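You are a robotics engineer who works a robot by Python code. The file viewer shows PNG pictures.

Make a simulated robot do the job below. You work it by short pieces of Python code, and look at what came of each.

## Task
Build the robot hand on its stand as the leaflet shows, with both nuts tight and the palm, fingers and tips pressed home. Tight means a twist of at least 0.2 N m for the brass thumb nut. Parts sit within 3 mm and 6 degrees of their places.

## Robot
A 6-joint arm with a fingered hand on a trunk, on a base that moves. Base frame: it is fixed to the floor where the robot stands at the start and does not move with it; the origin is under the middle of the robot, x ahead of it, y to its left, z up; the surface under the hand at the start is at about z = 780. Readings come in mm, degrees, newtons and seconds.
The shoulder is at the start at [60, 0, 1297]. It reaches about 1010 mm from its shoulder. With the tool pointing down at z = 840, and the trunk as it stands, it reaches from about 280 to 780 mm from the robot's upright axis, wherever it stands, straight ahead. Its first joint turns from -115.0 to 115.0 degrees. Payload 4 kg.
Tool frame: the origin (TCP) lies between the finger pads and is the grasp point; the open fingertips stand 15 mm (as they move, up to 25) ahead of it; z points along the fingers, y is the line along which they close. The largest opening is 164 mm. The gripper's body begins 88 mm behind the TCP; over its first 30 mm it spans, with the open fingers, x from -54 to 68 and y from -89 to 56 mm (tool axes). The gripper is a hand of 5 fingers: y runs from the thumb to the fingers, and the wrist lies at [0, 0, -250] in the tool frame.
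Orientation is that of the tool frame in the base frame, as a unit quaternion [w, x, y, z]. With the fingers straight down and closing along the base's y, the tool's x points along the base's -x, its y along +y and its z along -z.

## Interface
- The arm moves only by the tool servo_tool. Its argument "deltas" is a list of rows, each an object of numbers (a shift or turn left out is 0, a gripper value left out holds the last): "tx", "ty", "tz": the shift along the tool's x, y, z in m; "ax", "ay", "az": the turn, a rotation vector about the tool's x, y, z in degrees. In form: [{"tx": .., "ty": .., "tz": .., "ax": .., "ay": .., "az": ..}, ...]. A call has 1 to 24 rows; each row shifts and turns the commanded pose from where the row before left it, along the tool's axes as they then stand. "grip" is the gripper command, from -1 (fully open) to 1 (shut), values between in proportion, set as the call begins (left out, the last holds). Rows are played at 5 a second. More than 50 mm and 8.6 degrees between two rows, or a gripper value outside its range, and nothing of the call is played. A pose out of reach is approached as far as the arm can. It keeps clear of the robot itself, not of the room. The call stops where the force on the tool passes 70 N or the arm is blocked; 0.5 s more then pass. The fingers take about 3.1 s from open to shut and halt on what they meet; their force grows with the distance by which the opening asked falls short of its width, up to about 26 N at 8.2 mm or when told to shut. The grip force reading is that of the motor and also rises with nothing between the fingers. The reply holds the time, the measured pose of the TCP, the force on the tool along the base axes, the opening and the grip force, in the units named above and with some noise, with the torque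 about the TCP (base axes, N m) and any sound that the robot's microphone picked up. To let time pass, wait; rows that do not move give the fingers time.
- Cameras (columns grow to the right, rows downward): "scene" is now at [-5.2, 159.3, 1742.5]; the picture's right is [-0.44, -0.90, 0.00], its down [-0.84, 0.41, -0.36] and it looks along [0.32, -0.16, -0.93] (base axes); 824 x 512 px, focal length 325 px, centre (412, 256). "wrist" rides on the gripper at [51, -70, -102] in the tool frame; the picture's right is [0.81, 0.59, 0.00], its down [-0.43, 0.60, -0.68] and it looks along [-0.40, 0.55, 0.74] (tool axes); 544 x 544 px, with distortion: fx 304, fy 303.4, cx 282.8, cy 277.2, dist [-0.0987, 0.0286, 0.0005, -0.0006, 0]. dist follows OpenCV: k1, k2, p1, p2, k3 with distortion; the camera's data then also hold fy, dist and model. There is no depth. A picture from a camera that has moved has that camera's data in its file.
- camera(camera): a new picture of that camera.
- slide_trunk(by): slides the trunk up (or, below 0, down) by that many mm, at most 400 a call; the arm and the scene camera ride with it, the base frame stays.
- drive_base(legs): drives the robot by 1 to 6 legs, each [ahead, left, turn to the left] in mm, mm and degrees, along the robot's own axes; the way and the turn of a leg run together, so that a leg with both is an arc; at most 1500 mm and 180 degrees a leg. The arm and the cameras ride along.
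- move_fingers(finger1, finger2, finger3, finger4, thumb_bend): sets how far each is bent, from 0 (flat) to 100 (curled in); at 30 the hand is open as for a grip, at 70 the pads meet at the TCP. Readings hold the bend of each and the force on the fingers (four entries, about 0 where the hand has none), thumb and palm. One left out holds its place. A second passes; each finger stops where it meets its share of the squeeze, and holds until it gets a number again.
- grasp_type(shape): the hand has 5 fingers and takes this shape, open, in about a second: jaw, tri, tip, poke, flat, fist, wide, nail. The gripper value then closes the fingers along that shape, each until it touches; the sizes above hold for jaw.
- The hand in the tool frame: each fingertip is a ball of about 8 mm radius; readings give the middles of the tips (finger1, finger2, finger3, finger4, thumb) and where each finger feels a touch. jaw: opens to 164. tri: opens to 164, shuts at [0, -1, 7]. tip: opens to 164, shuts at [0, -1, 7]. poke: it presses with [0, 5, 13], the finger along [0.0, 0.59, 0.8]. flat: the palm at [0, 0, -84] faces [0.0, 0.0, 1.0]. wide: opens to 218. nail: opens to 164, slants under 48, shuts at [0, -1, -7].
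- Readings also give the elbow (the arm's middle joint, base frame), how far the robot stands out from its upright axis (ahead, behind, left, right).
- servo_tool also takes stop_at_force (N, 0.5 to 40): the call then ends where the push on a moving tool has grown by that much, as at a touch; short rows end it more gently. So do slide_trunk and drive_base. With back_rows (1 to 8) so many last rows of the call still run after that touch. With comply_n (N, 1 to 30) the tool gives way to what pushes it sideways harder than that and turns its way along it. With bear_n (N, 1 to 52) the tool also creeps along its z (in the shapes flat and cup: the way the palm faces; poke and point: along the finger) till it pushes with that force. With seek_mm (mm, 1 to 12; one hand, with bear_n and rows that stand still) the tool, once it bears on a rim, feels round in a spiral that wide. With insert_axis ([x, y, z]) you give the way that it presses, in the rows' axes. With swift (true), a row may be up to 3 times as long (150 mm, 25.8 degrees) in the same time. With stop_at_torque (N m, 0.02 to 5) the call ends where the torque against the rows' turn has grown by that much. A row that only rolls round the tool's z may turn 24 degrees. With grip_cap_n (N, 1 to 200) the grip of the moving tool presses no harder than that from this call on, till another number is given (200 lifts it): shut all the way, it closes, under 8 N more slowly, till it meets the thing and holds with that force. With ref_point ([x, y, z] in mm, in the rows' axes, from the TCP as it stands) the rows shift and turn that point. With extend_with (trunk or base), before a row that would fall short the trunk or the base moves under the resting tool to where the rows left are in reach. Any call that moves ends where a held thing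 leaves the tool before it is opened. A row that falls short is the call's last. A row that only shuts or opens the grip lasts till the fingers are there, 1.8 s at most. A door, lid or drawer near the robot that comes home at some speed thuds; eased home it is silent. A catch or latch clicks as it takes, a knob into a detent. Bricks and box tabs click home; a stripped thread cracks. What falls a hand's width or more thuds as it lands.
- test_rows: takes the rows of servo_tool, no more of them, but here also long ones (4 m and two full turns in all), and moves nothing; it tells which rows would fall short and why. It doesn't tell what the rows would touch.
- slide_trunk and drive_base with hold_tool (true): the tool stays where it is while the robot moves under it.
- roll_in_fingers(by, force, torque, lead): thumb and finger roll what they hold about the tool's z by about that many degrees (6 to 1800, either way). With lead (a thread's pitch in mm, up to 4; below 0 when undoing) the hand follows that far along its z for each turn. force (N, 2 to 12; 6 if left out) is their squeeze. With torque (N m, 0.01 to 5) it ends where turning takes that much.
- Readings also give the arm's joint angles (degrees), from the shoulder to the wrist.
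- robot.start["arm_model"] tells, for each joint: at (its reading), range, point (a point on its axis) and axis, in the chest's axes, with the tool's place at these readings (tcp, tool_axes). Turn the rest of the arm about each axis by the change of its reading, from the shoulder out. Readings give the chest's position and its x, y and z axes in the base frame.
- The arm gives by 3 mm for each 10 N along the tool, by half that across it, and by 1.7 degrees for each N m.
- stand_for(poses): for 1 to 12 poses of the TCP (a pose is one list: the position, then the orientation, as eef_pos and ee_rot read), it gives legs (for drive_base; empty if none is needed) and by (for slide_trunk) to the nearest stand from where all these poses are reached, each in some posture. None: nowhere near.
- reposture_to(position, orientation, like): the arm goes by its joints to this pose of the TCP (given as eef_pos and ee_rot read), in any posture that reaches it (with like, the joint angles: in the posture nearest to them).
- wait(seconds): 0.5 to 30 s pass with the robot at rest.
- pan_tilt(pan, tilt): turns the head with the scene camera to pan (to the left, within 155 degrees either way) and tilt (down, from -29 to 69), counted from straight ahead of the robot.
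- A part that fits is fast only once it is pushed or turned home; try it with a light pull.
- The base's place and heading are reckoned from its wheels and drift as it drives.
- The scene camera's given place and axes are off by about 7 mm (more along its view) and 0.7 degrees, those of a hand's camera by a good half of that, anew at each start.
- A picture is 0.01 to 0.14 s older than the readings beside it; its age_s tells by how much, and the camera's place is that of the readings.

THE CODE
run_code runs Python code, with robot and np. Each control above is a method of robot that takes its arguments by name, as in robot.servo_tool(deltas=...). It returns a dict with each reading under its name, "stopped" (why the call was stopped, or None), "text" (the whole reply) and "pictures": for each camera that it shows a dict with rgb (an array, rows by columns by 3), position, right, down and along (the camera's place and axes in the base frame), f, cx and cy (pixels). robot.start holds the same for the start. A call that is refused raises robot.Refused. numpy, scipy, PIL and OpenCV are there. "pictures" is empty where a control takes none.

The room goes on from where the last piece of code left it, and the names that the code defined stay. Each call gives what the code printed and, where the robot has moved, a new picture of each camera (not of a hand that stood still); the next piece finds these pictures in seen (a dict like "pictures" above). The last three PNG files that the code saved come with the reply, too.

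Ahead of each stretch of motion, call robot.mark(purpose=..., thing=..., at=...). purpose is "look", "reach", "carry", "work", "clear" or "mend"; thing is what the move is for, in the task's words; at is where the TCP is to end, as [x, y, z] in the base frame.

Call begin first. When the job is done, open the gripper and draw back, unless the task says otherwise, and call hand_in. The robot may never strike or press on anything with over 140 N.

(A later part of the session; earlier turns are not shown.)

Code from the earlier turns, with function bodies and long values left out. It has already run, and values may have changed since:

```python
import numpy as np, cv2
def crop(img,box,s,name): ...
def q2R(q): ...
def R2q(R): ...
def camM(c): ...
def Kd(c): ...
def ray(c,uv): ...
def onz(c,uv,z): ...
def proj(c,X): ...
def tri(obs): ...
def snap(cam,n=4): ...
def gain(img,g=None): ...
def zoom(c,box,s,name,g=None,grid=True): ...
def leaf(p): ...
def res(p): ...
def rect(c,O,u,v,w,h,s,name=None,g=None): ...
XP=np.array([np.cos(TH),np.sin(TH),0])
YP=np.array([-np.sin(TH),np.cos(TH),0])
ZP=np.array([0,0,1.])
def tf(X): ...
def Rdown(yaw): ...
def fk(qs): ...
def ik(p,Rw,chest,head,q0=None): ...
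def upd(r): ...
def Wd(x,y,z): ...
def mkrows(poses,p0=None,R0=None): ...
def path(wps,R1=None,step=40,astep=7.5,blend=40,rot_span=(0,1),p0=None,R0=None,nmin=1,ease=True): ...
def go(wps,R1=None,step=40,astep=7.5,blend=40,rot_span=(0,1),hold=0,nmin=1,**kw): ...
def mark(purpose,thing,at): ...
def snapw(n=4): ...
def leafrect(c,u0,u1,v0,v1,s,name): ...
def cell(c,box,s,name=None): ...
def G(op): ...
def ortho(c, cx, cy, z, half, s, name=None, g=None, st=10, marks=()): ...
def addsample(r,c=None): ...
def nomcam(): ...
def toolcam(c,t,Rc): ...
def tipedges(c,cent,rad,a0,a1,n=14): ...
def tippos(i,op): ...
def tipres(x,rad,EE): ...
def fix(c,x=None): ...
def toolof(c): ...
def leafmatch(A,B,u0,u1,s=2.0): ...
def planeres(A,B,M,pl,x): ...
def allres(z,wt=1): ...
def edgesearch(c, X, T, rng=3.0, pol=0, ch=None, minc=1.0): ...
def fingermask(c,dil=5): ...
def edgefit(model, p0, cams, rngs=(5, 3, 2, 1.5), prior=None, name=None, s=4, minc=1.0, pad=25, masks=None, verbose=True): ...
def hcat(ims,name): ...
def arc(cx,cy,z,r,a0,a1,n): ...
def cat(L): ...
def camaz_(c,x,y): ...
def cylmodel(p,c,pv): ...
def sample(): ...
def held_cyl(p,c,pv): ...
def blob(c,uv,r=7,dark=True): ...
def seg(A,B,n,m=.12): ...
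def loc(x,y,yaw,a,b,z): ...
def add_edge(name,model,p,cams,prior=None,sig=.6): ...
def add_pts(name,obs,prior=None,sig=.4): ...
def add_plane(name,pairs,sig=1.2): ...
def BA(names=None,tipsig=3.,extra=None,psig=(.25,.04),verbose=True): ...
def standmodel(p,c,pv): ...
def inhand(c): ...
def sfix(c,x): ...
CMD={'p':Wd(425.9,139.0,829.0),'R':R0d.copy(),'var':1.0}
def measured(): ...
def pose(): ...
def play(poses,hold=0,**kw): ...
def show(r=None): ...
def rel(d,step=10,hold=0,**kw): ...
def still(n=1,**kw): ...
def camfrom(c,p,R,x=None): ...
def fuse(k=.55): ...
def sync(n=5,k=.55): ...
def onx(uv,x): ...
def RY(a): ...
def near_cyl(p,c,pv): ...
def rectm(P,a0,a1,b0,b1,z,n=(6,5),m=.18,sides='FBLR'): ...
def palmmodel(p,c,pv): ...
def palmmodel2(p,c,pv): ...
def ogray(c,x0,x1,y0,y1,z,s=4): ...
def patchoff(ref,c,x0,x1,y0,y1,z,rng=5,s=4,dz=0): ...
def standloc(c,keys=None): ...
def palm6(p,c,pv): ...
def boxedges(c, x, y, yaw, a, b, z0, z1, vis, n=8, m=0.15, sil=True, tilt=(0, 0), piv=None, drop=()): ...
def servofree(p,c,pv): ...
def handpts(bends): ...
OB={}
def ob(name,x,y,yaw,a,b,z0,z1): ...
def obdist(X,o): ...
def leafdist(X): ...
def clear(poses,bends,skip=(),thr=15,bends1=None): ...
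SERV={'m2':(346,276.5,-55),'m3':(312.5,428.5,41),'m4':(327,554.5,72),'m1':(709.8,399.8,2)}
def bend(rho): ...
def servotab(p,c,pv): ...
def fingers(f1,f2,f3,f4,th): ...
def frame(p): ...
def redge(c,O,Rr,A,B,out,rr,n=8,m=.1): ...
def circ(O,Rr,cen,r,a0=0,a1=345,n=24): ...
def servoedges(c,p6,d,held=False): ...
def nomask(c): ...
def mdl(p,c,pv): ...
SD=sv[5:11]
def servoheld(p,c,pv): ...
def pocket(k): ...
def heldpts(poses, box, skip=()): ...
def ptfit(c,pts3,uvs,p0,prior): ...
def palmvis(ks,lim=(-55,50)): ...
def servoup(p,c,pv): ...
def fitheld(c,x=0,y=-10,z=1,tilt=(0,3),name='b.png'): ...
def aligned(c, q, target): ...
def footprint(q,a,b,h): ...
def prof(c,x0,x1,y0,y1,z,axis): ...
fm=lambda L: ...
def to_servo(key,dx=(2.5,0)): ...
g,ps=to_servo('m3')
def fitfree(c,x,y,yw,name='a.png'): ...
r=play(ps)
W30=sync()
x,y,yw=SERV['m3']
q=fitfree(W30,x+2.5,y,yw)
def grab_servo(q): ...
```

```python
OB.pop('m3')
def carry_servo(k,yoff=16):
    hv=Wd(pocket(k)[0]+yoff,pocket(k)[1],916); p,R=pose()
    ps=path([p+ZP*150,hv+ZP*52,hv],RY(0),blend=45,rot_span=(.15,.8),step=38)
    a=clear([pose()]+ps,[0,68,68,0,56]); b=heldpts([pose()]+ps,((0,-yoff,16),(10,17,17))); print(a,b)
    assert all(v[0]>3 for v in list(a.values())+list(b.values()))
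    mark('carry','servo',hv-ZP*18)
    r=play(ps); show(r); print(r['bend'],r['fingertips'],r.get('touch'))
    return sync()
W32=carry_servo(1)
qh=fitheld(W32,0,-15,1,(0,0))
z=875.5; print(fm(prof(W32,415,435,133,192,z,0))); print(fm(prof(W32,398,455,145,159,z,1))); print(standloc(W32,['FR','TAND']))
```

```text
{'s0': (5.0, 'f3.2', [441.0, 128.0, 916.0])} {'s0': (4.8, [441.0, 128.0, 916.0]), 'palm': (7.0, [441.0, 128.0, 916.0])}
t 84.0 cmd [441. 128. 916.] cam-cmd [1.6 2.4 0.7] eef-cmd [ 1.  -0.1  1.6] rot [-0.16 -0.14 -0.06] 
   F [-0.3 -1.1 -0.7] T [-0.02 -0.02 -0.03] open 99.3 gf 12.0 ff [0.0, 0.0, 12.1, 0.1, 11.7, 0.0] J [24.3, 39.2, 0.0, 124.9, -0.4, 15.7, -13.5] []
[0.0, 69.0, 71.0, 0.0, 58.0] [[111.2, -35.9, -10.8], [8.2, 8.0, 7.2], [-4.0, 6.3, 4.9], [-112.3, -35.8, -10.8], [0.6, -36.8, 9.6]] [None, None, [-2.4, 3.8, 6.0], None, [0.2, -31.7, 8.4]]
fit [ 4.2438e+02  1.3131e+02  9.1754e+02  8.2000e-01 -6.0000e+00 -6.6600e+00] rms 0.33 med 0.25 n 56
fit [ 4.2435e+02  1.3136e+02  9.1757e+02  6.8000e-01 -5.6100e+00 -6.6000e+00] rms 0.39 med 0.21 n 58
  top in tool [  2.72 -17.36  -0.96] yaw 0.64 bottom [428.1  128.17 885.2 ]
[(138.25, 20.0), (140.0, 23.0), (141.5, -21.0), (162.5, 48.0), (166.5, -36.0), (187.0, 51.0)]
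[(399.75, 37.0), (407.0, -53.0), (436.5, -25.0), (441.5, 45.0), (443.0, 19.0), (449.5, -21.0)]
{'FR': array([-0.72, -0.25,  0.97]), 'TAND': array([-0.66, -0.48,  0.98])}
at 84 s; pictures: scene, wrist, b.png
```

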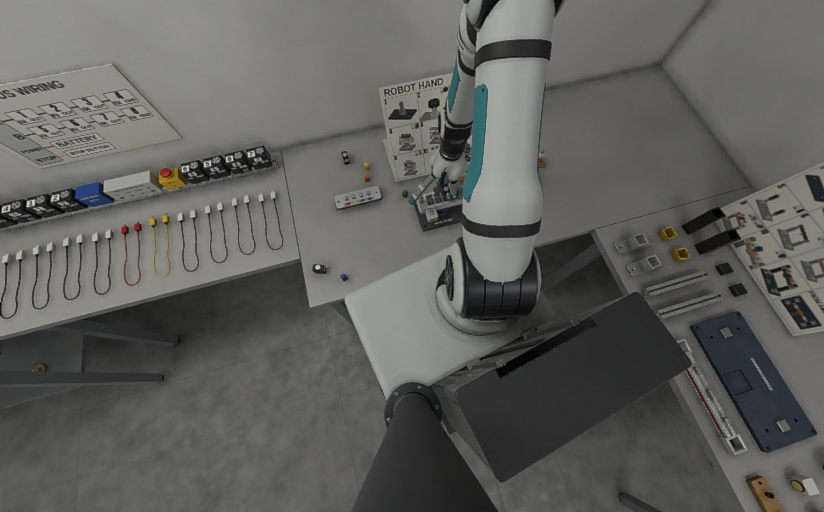

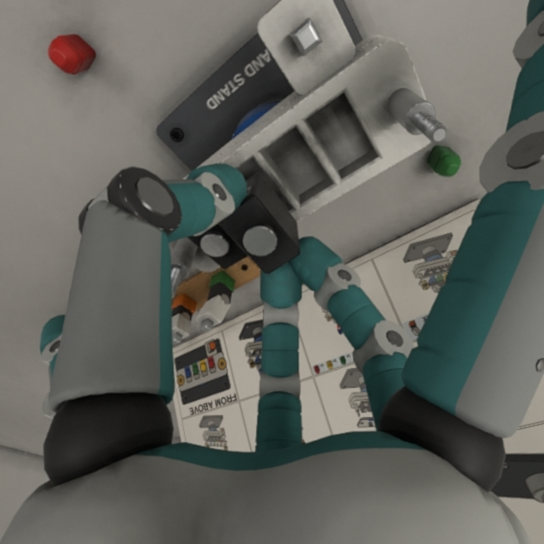

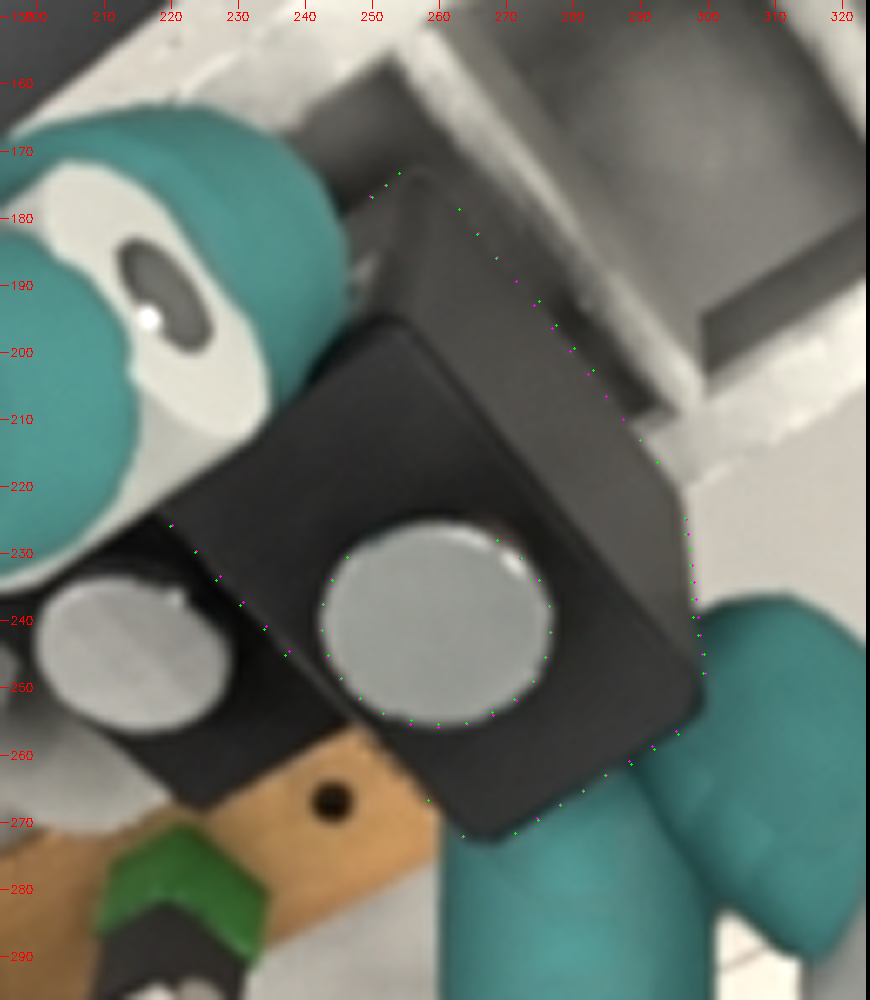

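```python
def refit(c,q,name='b.png'):
    q=edgefit(servoheld,q,[c],rngs=(2,1.5,1.2,1.),prior=[3,3,.7,5,8,8],name=name,minc=.3); p,R=toolof(c)
    O,Rr=frame(q); print('  top in tool',(R.T@(O-p)).round(2),'bottom',tf(O-Rr[:,2]*SD[2]).round(2)); return q
qh=refit(W32,qh); qh=refit(W32,qh)
tx,ty=424.5,127.2
pa,Ra=aligned(W32,qh,[tx,ty,879.3+32.7,0,0,0]); pb_=pa-ZP*14
print(tf(pa),clear([pose(),(pa,Ra),(pb_,Ra)],[0,69,71,0,57]))
print(robot.test_rows(deltas=mkrows(path([pa],Ra,step=3,astep=3.6,ease=False)))['text'])
```

```text
fit [ 4.2436e+02  1.3135e+02  9.1757e+02  6.4000e-01 -5.5800e+00 -6.5600e+00] rms 0.39 med 0.22 n 58
  top in tool [  2.72 -17.35  -0.96] bottom [428.09 128.18 885.2 ]
fit [ 4.2436e+02  1.3135e+02  9.1757e+02  6.6000e-01 -5.5700e+00 -6.5400e+00] rms 0.39 med 0.2 n 58
  top in tool [  2.71 -17.35  -0.96] bottom [428.08 128.18 885.19]
[441.5903988  124.49759282 908.84297554] {'s0': (0.2, 'f3.2', [442.0, 124.0, 895.0]), 'palm': (1.7, 'f3.2', [442.0, 124.0, 895.0]), 'postL': (8.9, 'f1.2', [442.0, 124.0, 895.0])}
every row is in reach
fingertips at the last pose, as now bent (base frame): [[444.0, 156.0, 935.0], [465.0, 48.0, 902.0], [462.0, 36.0, 903.0], [401.0, -63.0, 913.0], [420.0, 49.0, 904.0]]
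at 84 s; pictures: scene, wrist, b.png
```

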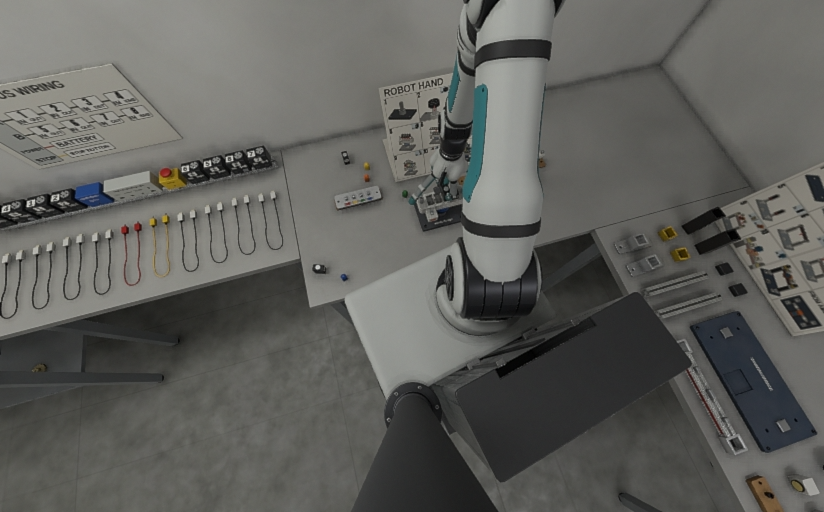

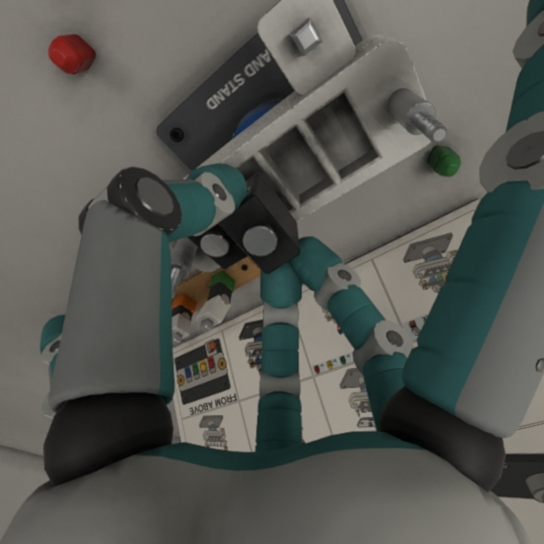

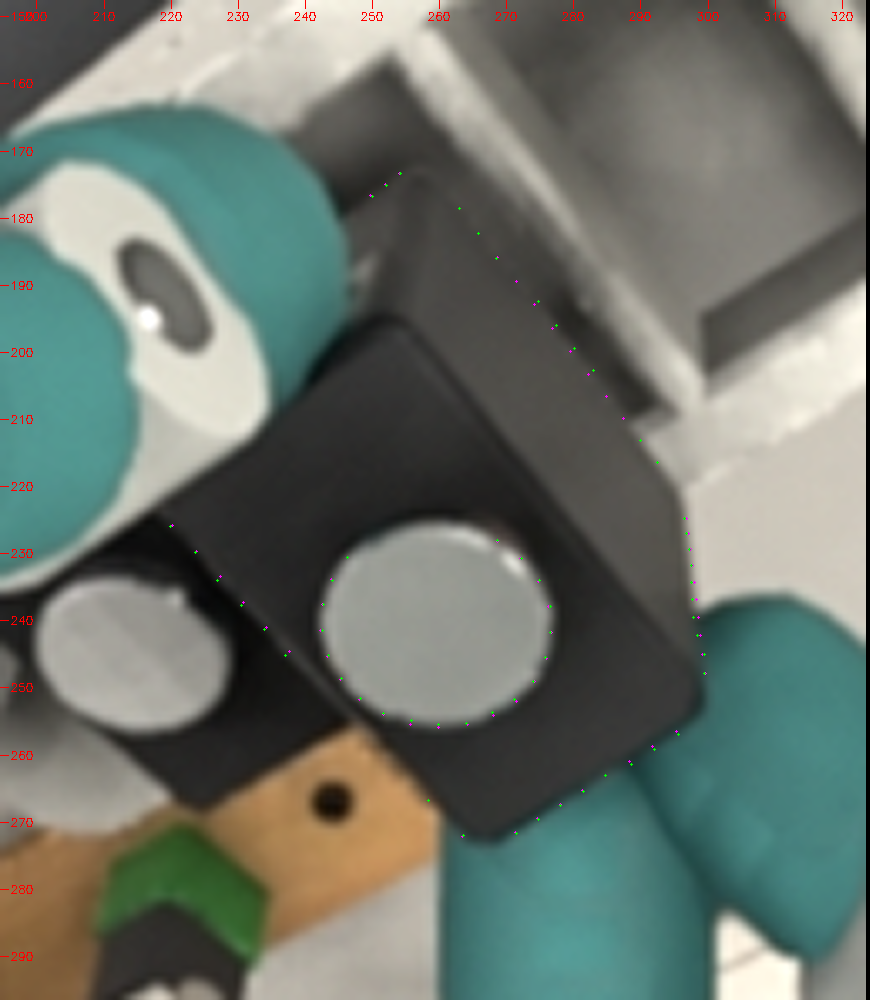

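```python
def heldagain(c,c0,q0,name='b.png'):
    p0,R0=toolof(c0); p,R=toolof(c); O,Rr=frame(q0); D=R@R0.T; O=p+D@(O-p0); Rr=D@Rr
    B=np.stack([XP,YP,ZP],1); M=B.T@Rr; yw=np.degrees(np.arctan2(M[1,0],M[0,0])); up=M[:,2]
    return np.r_[tf(O),yw,np.degrees(-up[1]),np.degrees(up[0])]
r=play(path([pa],Ra,step=3,astep=3.2,ease=False)); show(r)
W33=nomask(sync(k=.3)); qh=refit(W33,heldagain(W33,W32,qh))
z=875.5; print(fm(prof(W33,415,435,133,192,z,0))); print(fm(prof(W33,398,455,145,159,z,1))); print(footprint(qh,*SD[:3]).round(1))
```

```text
t 85.1 cmd [441.6 124.5 908.8] cam-cmd [ 0.1 -1.6  1.3] eef-cmd [ 0.  -2.2  0.2] rot [-0.21 -0.01 -0.24] 
   F [-0.4  0.   0.3] T [ 0.01  0.   -0.03] open 99.3 gf 12.0 ff [0.1, 0.0, 12.2, 0.0, 11.8, 0.1] J [27.3, 43.0, 0.0, 118.5, 8.1, 26.2, -23.9] []
fit [4.2450e+02 1.2658e+02 9.1219e+02 8.3000e-01 6.0000e-01 4.8000e-01] rms 0.37 med 0.24 n 55
  top in tool [  2.68 -17.36  -0.96] bottom [424.22 126.93 879.46]
[(138.75, 32.0), (140.5, 25.0), (142.0, -26.0), (143.75, -14.0), (162.75, 47.0), (167.0, -47.0), (186.25, 18.0), (187.75, 36.0)]
[(400.5, 32.0), (407.25, -44.0), (438.25, -19.0), (442.5, 38.0), (443.75, 24.0), (450.25, -21.0)]
[[440.5 136.8 879.4]
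 [440.8 117.6 879.2]
 [407.9 117.1 879.5]
 [407.6 136.3 879.7]]
at 85 s; pictures: scene, wrist, b.png
```

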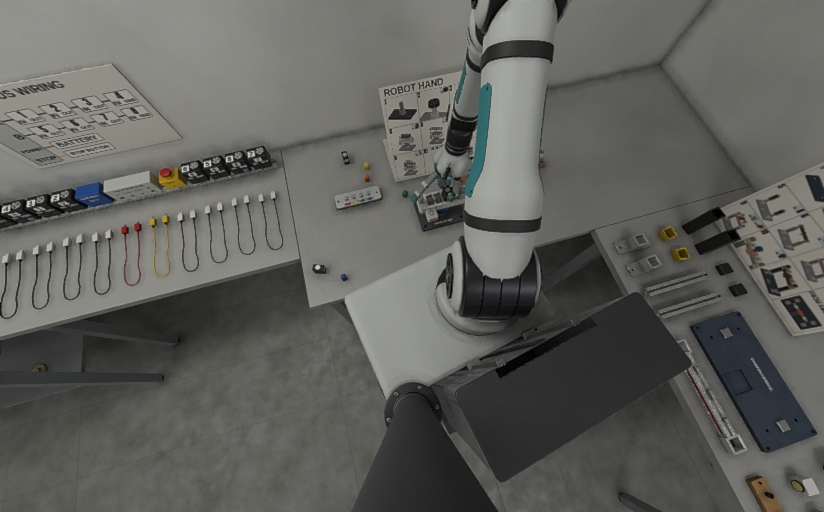

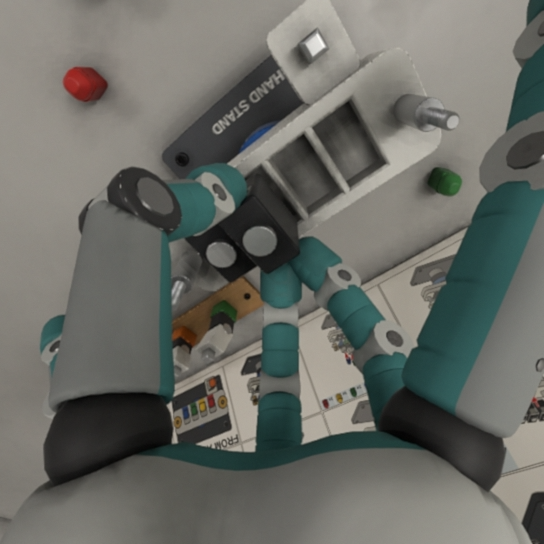

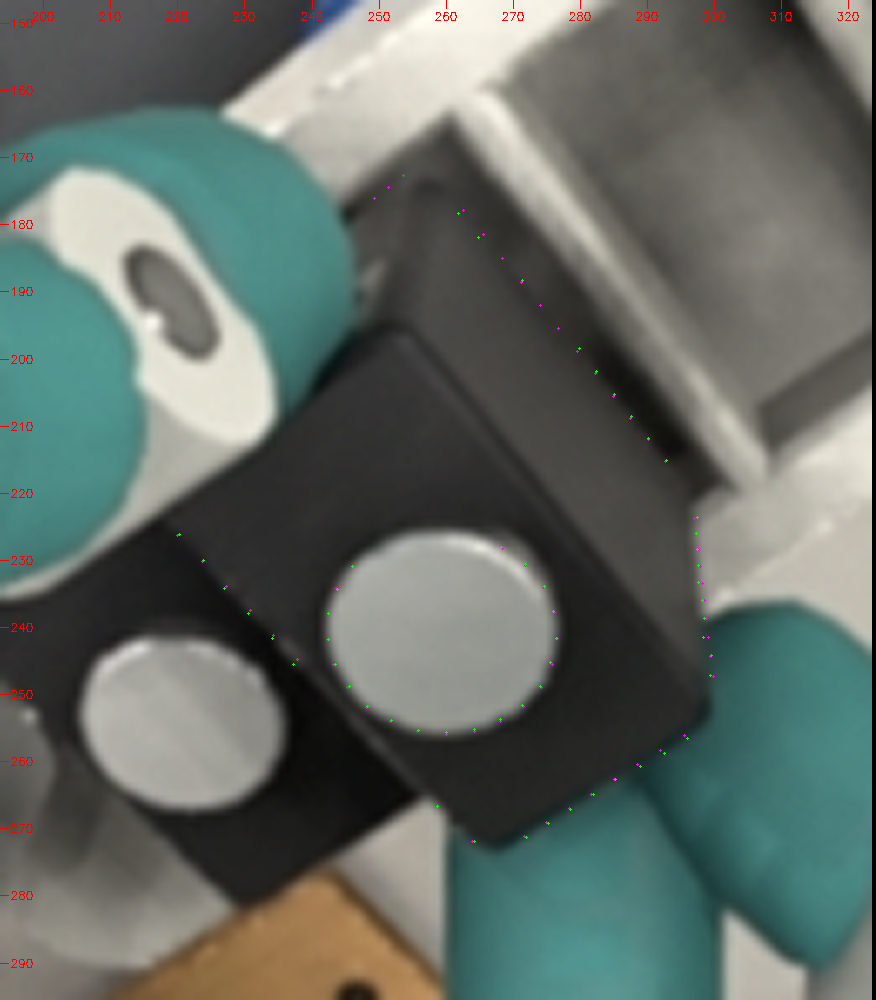

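```python
def insert_servo(c,q,tx,ty,thr=8):
    O,Rr=frame(q); zb=tf(O-Rr[:,2]*SD[2])[2]
    pa,Ra=aligned(c,q,[tx,ty,zb-1+SD[2],0,0,0]); n=int(np.ceil((zb-1-861.5)/3.3))
    r=play([(pa,Ra)]+[(pa-ZP*(zb-1-861.5)*(i+1)/n,Ra) for i in range(n)],stop_at_force=thr); show(r)
    print('foot at',zb+CMD['p'][2]-toolof(c)[0][2]); return r
r=insert_servo(W33,qh,424.8,127.55)
```

```text
t 87.1 cmd [441.9 124.6 897.7] cam-cmd [ 0.4  0.1 -0.5] eef-cmd [-0.7  0.6  0.5] rot [ 0.52 -0.02  0.03] 
   F [-2.1 -1.   2.2] T [0.01 0.1  0.04] open 99.3 gf 12.0 ff [0.0, 0.1, 12.2, 0.0, 13.1, 0.0] J [26.8, 44.8, 0.0, 117.8, 7.5, 25.0, -21.8] ["stopped in row 7: the force on the tool changed by as much as was asked; the commanded pose now lies on the row's line, as far along as the tool got"]
foot at 868.0978816597384
at 87 s; pictures: scene, wrist
```

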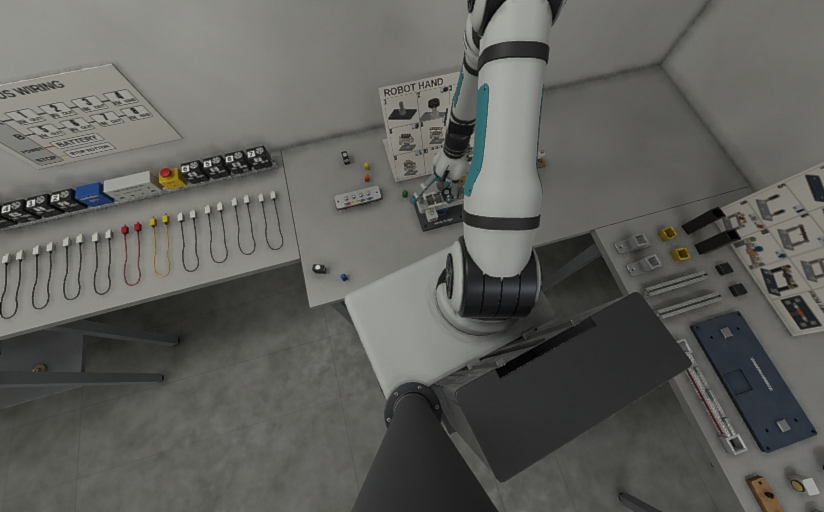

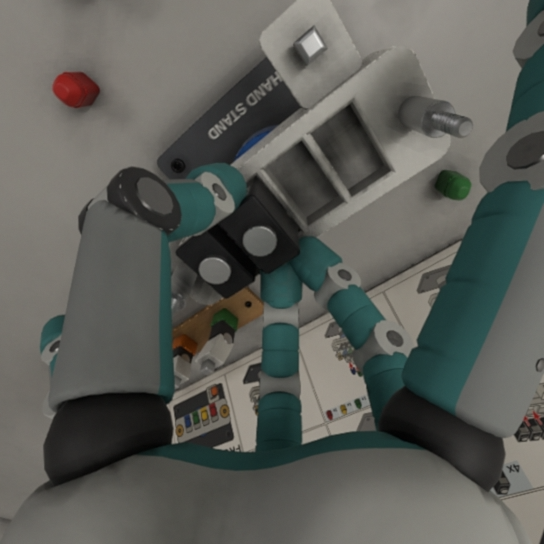

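```python
def horns(c,ks,z=901.3):
    out=[]
    for k in ks:
        q=edgefit(lambda p,c,pv:circ(Wd(*p),np.stack([XP,YP,ZP],1),(0,0,0),SD[5],0,345,24),[pocket(k)[0],pocket(k)[1],z],[nomask(c)],rngs=(8,5,3,1.5),prior=[4,4,4],minc=3,verbose=False); out.append(q); print('horn',k,q.round(1), 'xy at z',tf(onz(c,proj(c,Wd(*q)),z)).round(1))
    return out
mark('clear','servo',CMD['p']+ZP*60)
r=fingers(0,62.5,62.5,0,52.5)
W34=sync(k=.3); horns(W34,[0,1]); zoom(W34,(160,150,350,310),5,'a.png',g=2)
ob('s1',*pocket(1),0,33,20,876,899); ob('s0',*pocket(0),0,33,20,876,899)
g,ps=to_servo('m4',(3.5,2.5)); print(len(ps),clear([pose()]+ps,[0,61,61,0,52]),clear([ps[-1],(g,ps[-1][1])],[0,61,61,0,52]))
```

```text
t 88.1 cmd [441.9 124.6 897.7] cam-cmd [ 0.9  0.8 -1.5] eef-cmd [ 0.2 -1.   0.3] rot [ 0.11 -0.07 -0.04] 
   F [0.5 0.6 0.4] T [ 0.01 -0.01  0.01] open 99.3 gf 0.0 ff [0.0, 0.0, 0.0, 0.1, 0.0, 0.0] J [26.8, 44.8, 0.0, 118.1, 7.6, 24.3, -22.0] ['mean force: [0.12, 0.1, 0.38]']
    [0.0, 63.0, 63.0, 0.0, 52.0] [[111.2, -35.9, -10.8], [13.1, 19.0, 6.2], [-13.6, 17.9, 6.1], [-112.3, -35.8, -10.8], [-0.6, -47.0, 7.5]] None
horn 0 [424.  102.9 903. ] xy at z [424.6 101.9 901.3]
horn 1 [424.6 127.9 902.3] xy at z [424.9 127.5 901.3]
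17 {'palm': (8.1, 'f3.2', [442.0, 125.0, 898.0]), 'postL': (10.0, 'f1.2', [442.0, 125.0, 898.0]), 's0': (8.3, 'f5.2', [442.0, 125.0, 898.0]), 's1': (2.7, 'f5.2', [442.0, 125.0, 898.0])} {'m4': (4.0, 'f5.2', [334.0, 569.0, 811.0])}
at 88 s; pictures: scene, wrist, a.png
```

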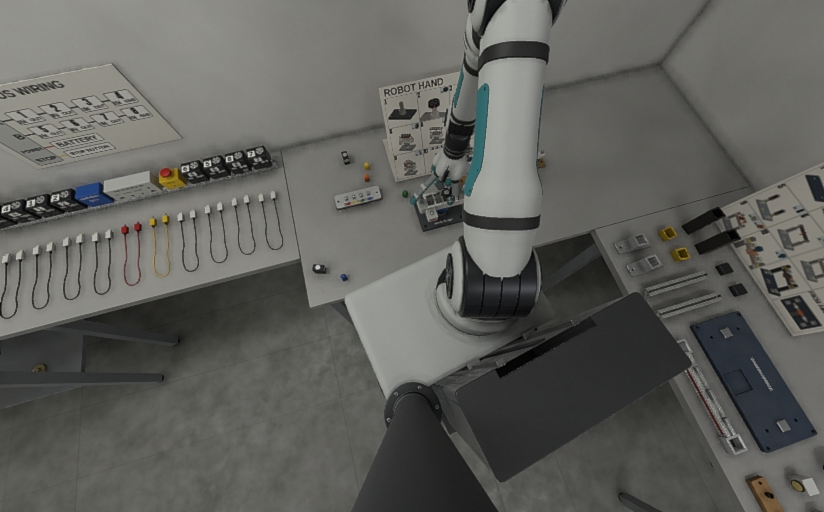

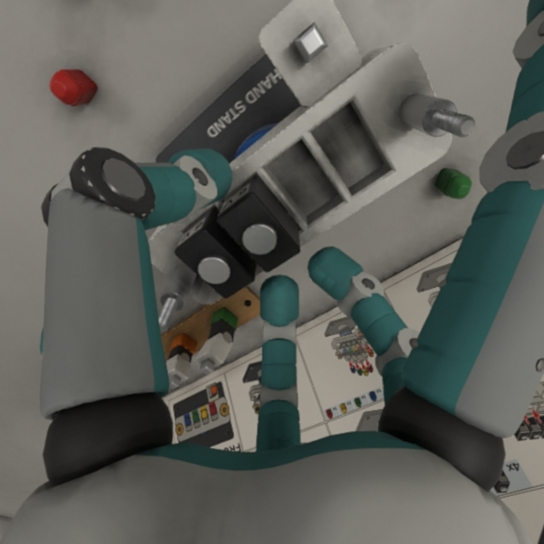

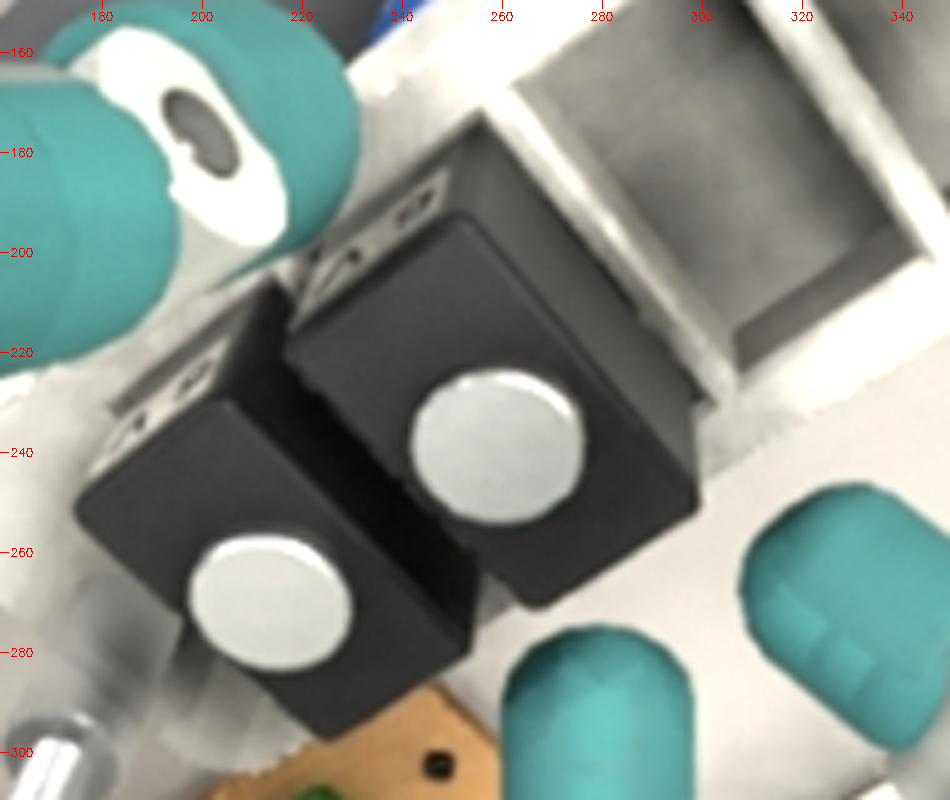

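```python
mark('reach','servo',g)
r=play(ps); show(r)
W35=sync(); x,y,yw=SERV['m4']; q=fitfree(W35,x+3.5,y+2.5,yw)
```

```text
t 92.4 cmd [334.4 568.9 859. ] cam-cmd [-0.1  1.3 -0.8] eef-cmd [ 0.3 -0.9 -0.1] rot [-0.06 -0.07 -0.18] 
   F [ 1. -0.  0.] T [-0.02  0.01  0.02] open 99.2 gf 0.1 ff [0.1, 0.0, 0.0, 0.0, 0.0, 0.1] J [-39.9, 51.0, 0.0, 113.6, 0.0, 15.2, -21.7] []
fit [329.44 559.8   71.19] rms 0.33 med 0.26 n 70
at 92 s; pictures: scene, wrist, a.png
```

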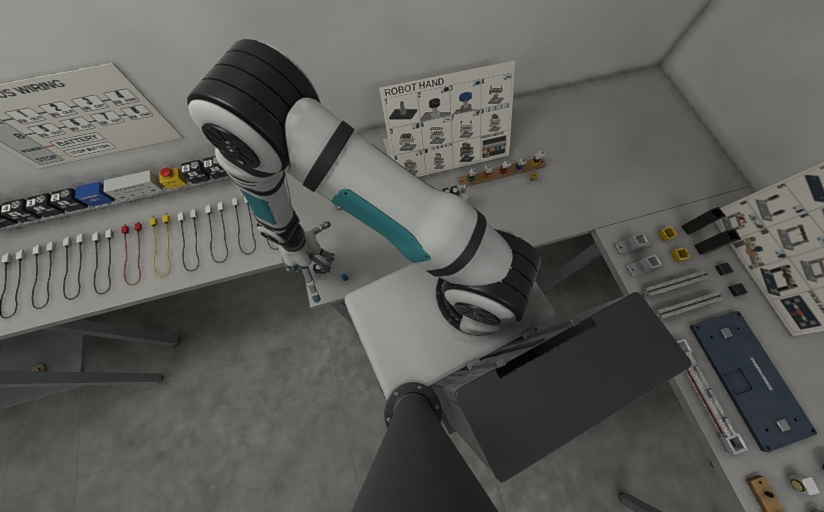

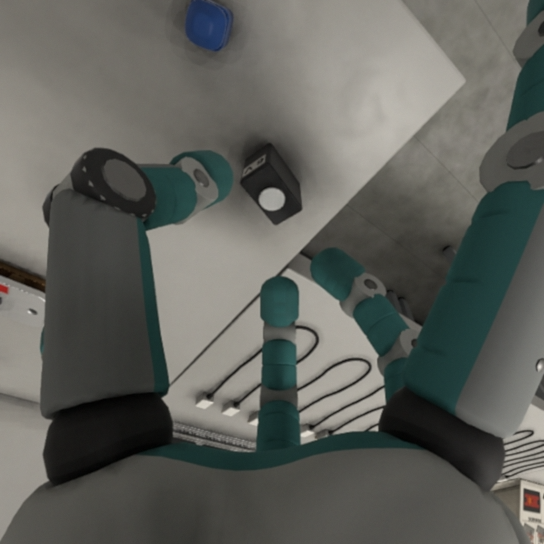

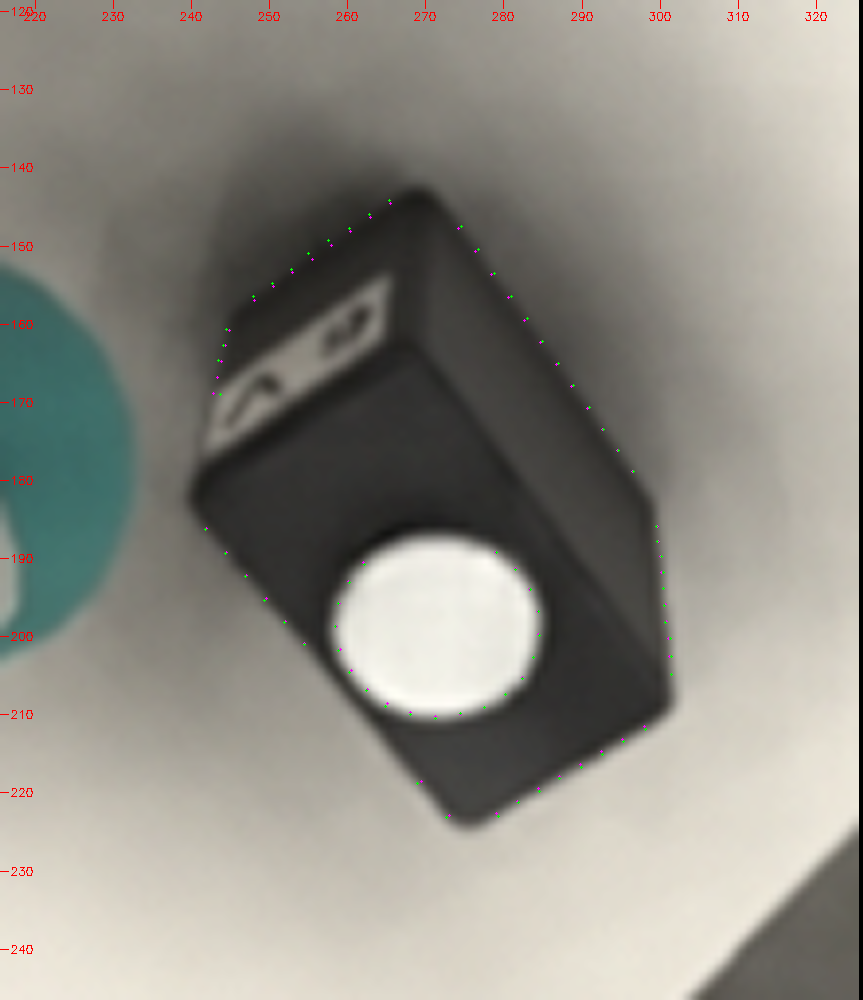

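```python
def grab_servo(q):
    g=loc(q[0],q[1],q[2],12.2,0,811.3)
    go([g+ZP*25,g],RY(q[2]),step=16,blend=10,rot_span=(0,.5),grip_cap_n=36)
    r=fingers(0,68.3,68.3,0,58.7)
    c=sync(k=.4); return c,fitheld(c,0,-12,1,(0,0))
W36,qh=grab_servo(q)
```

```text
t 93.4 cmd [333.4 571.3 811.3] cam-cmd [-0.3 -0.7 -1.3] eef-cmd [-1.5 -0.6 -0.2] rot [ 0.14  0.04 -0.08] 
   F [-0.9  0.  -0.2] T [-0.    0.02  0.  ] open 99.2 gf 0.0 ff [0.0, 0.0, 0.1, 0.0, 0.1, 0.0] J [-40.3, 58.4, 0.0, 109.4, 0.0, 12.2, -20.5] []
t 94.7 cmd [333.4 571.3 811.3] cam-cmd [-0.3 -0.4 -0.8] eef-cmd [-1.5 -0.3  0.1] rot [-0.01 -0.04 -0.1 ] 
   F [-0.2  0.4  0.9] T [ 0.03 -0.04  0.01] open 98.5 gf 9.3 ff [0.0, 4.4, 5.0, 0.1, 8.1, 0.1] J [-40.3, 58.2, 0.0, 109.5, 0.0, 12.1, -20.5] ['mean force: [0.22, 0.34, 0.65]']
    [0.0, 67.0, 67.0, 0.0, 58.0] [[111.2, -35.9, -10.8], [7.3, 11.1, 7.5], [-7.3, 9.6, 9.5], [-112.3, -35.8, -10.8], [-0.1, -34.9, 7.3]] [None, [7.2, 5.2, 8.0], [-6.3, 4.6, 9.1], None, [0.3, -30.0, 6.3]]
fit [ 3.2898e+02  5.5920e+02  8.1165e+02  7.0580e+01  1.6000e-01 -4.8000e-01] rms 0.28 med 0.19 n 56
fit [ 3.2898e+02  5.5918e+02  8.1169e+02  7.0420e+01 -1.9000e-01  3.1000e-01] rms 0.23 med 0.1 n 61
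  top in tool [ -0.04 -12.69  -0.53] yaw -0.82 bottom [328.8  559.07 778.95]
at 95 s; pictures: scene, wrist, b.png
```

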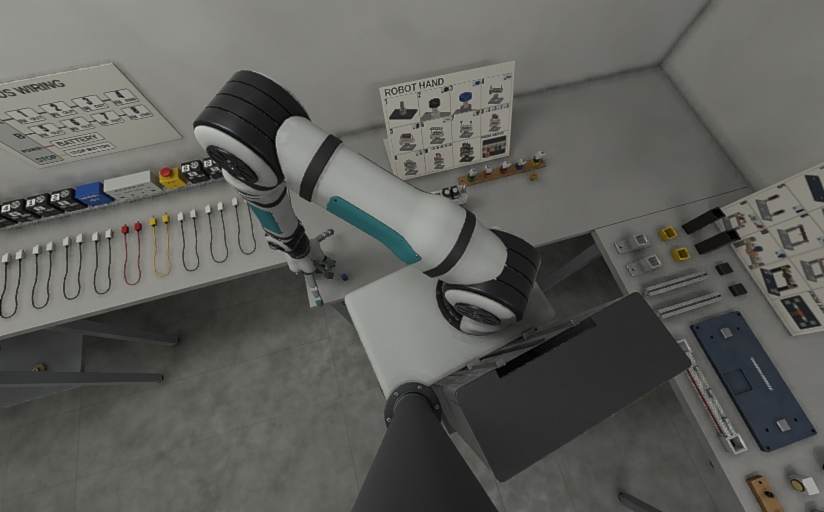

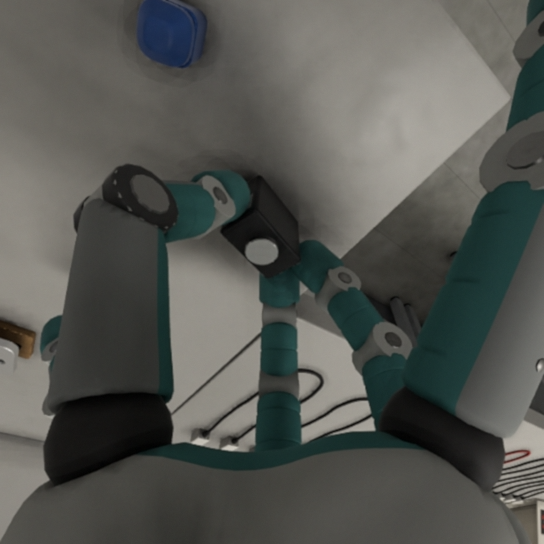

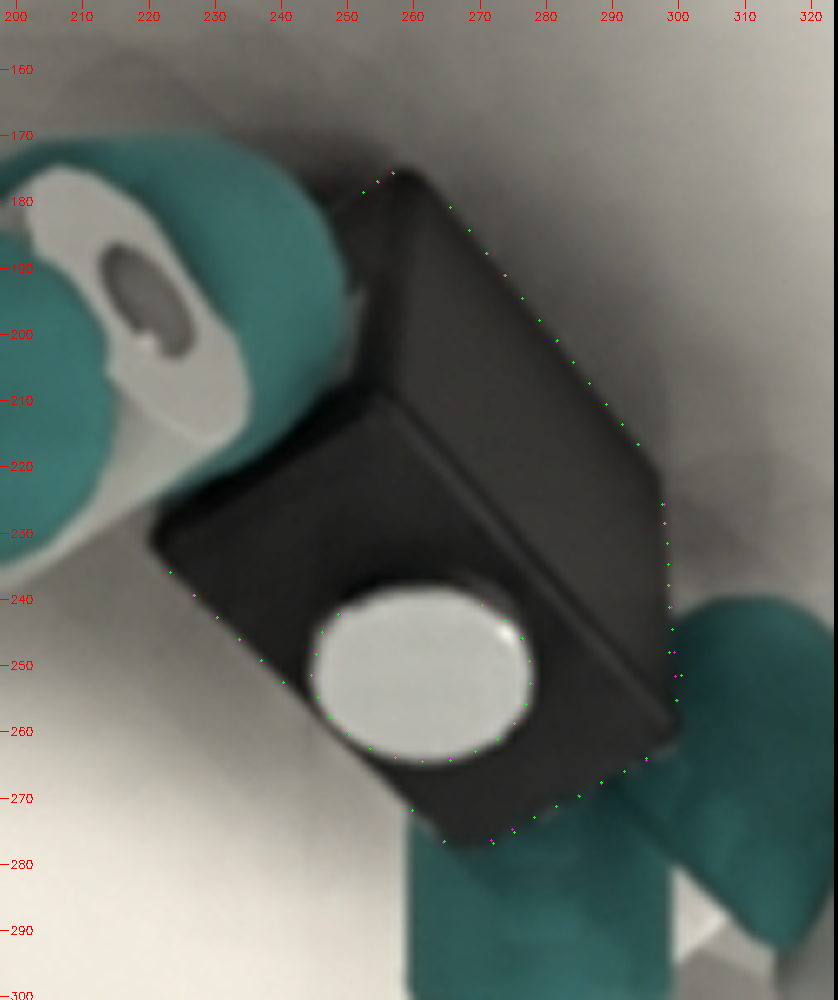

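```python
OB.pop('m4')
def carry_servo(k,yoff=12.5,z=913.5):
    hv=Wd(pocket(k)[0]+yoff,pocket(k)[1],z); p,R=pose()
    ps=path([p+ZP*150,hv+ZP*55,hv],RY(0),blend=45,rot_span=(.15,.8),step=38)
    a=clear([pose()]+ps,[0,67,67,0,58]); b=heldpts([pose()]+ps,((0,-yoff,16),(10,17,17))); print(a,b)
    assert all(v[0]>3 for v in list(a.values())+list(b.values()))
    mark('carry','servo',hv-ZP*16)
    r=play(ps); show(r); print(r['bend'],r['fingertips'],r.get('touch'))
    return sync()
W37=carry_servo(2)
qh=fitheld(W37,0,-12.5,.5,(0,0))
z=875.5; print(fm(prof(W37,415,435,158,192,z,0))); print(fm(prof(W37,398,455,170,184,z,1))); print(standloc(W37,['FR','TAND'])); print(footprint(qh,*SD[:3]).round(1))
```

```text
{'s1': (3.5, 'f3.2', [438.0, 153.0, 914.0])} {'s1': (4.7, [437.0, 153.0, 918.0]), 'palm': (4.5, [438.0, 153.0, 914.0]), 'tblock': (11.0, [438.0, 153.0, 914.0])}
t 98.8 cmd [437.5 152.8 913.5] cam-cmd [-1.6  0.3 -0.1] eef-cmd [-0.9 -0.6  0.7] rot [ 0.3   0.1  -0.07] 
   F [0.5 0.3 0.2] T [-0.01  0.01 -0.02] open 98.5 gf 9.8 ff [0.0, 5.1, 5.2, 0.0, 8.9, 0.0] J [21.2, 39.3, 0.0, 126.2, 0.2, 14.8, -10.9] []
[0.0, 67.0, 67.0, 0.0, 58.0] [[111.2, -35.9, -10.8], [7.3, 11.1, 7.5], [-7.2, 11.1, 7.9], [-112.3, -35.8, -10.8], [-0.2, -34.0, 7.2]] [None, [6.3, 6.1, 7.7], [-5.9, 6.5, 8.3], None, [0.4, -29.4, 6.5]]
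fit [ 4.2436e+02  1.5263e+02  9.1463e+02  1.5000e-01 -2.5000e-01  1.8000e-01] rms 0.23 med 0.18 n 51
fit [ 4.2376e+02  1.5321e+02  9.1570e+02 -8.0000e-01  8.3000e-01  1.3200e+00] rms 0.3 med 0.2 n 57
  top in tool [  0.52 -13.06  -1.98] yaw -0.84 bottom [423.01 153.68 882.97]
[(163.0, 24.0), (164.75, 26.0), (166.5, -22.0), (187.25, 39.0)]
[(401.0, 42.0), (408.5, -49.0), (437.75, -32.0), (443.25, 41.0), (445.0, 27.0), (451.25, -15.0)]
{'FR': array([ 0.85, -0.9 ,  0.97]), 'TAND': array([ 0.85, -0.85,  0.97])}
[[439.6 163.  882.7]
 [439.3 143.9 882.5]
 [406.4 144.3 883.2]
 [406.7 163.5 883.5]]
at 99 s; pictures: scene, wrist, b.png
```

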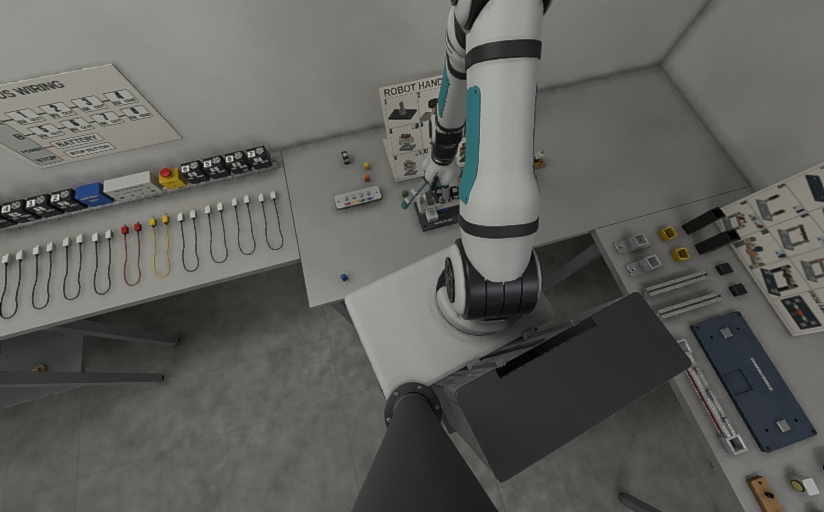

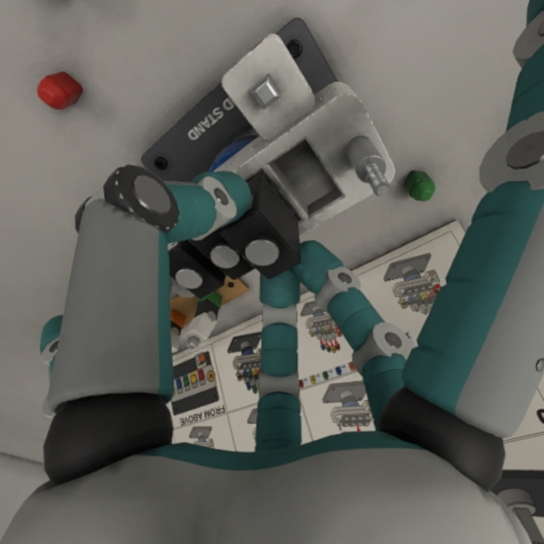

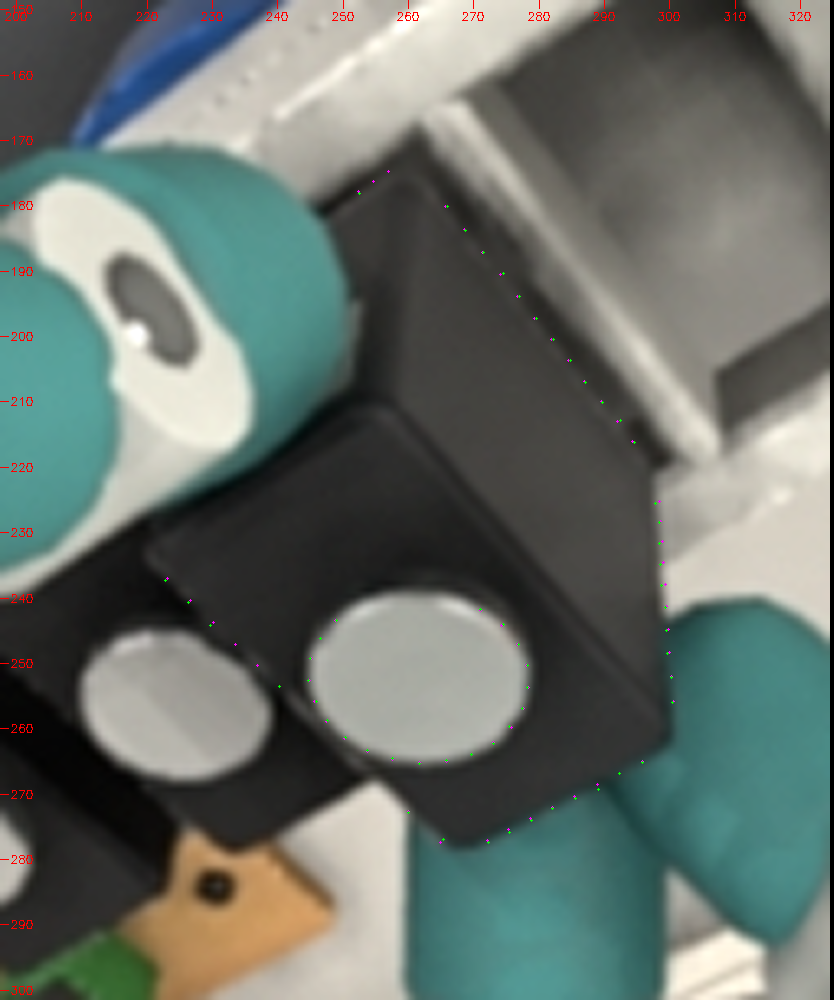

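```python
def fitheld2(c,x=0,y=-12.4,z=1.,name='b.png'):
    p,R=toolof(c); t=tf(p+R@np.array([x,y,-z])); ty=np.degrees(np.arctan2(R[:,1]@YP,R[:,1]@XP)); nomask(c)
    q=edgefit(servoup,[*t,ty,0,0],[c],rngs=(5,3,2,1.5),prior=[5,5,.1,2,1,4],minc=1.,verbose=False)
    q=edgefit(servoheld,q,[c],rngs=(1.5,1.2,1.),prior=[3,3,.1,2,1.5,3],name=name,minc=.3)
    O,Rr=frame(q); print('  top in tool',(R.T@(O-p)).round(2),'yaw',round(q[3]-ty,2),'bottom',tf(O-Rr[:,2]*SD[2]).round(2)); return q
qh=fitheld2(W37)
r=insert_servo(W37,qh,425.8,152.15)
```

```text
fit [ 4.2438e+02  1.5267e+02  9.1473e+02 -6.0000e-01  1.2800e+00  1.5100e+00] rms 0.36 med 0.25 n 57
  top in tool [ -0.03 -12.44  -1.02] yaw -0.64 bottom [423.52 153.4  882.01]
t 100.2 cmd [438.3 152.3 908.2] cam-cmd [-0.2 -0.7  0.6] eef-cmd [-1.2 -1.2 -0.6] rot [ 0.24 -0.25  0.3 ] 
   F [ 0.2  0.2 -0.4] T [-0.01 -0.   -0.02] open 98.5 gf 5.7 ff [0.1, 3.0, 2.8, 0.0, 6.1, 0.0] J [20.5, 39.8, 0.0, 126.9, -5.9, 11.9, -4.6] ["stopped in row 5: the force on the tool changed by as much as was asked; the commanded pose now lies on the row's line, as far along as the tool got"]
foot at 876.5635230101534
at 100 s; pictures: scene, wrist, b.png
```

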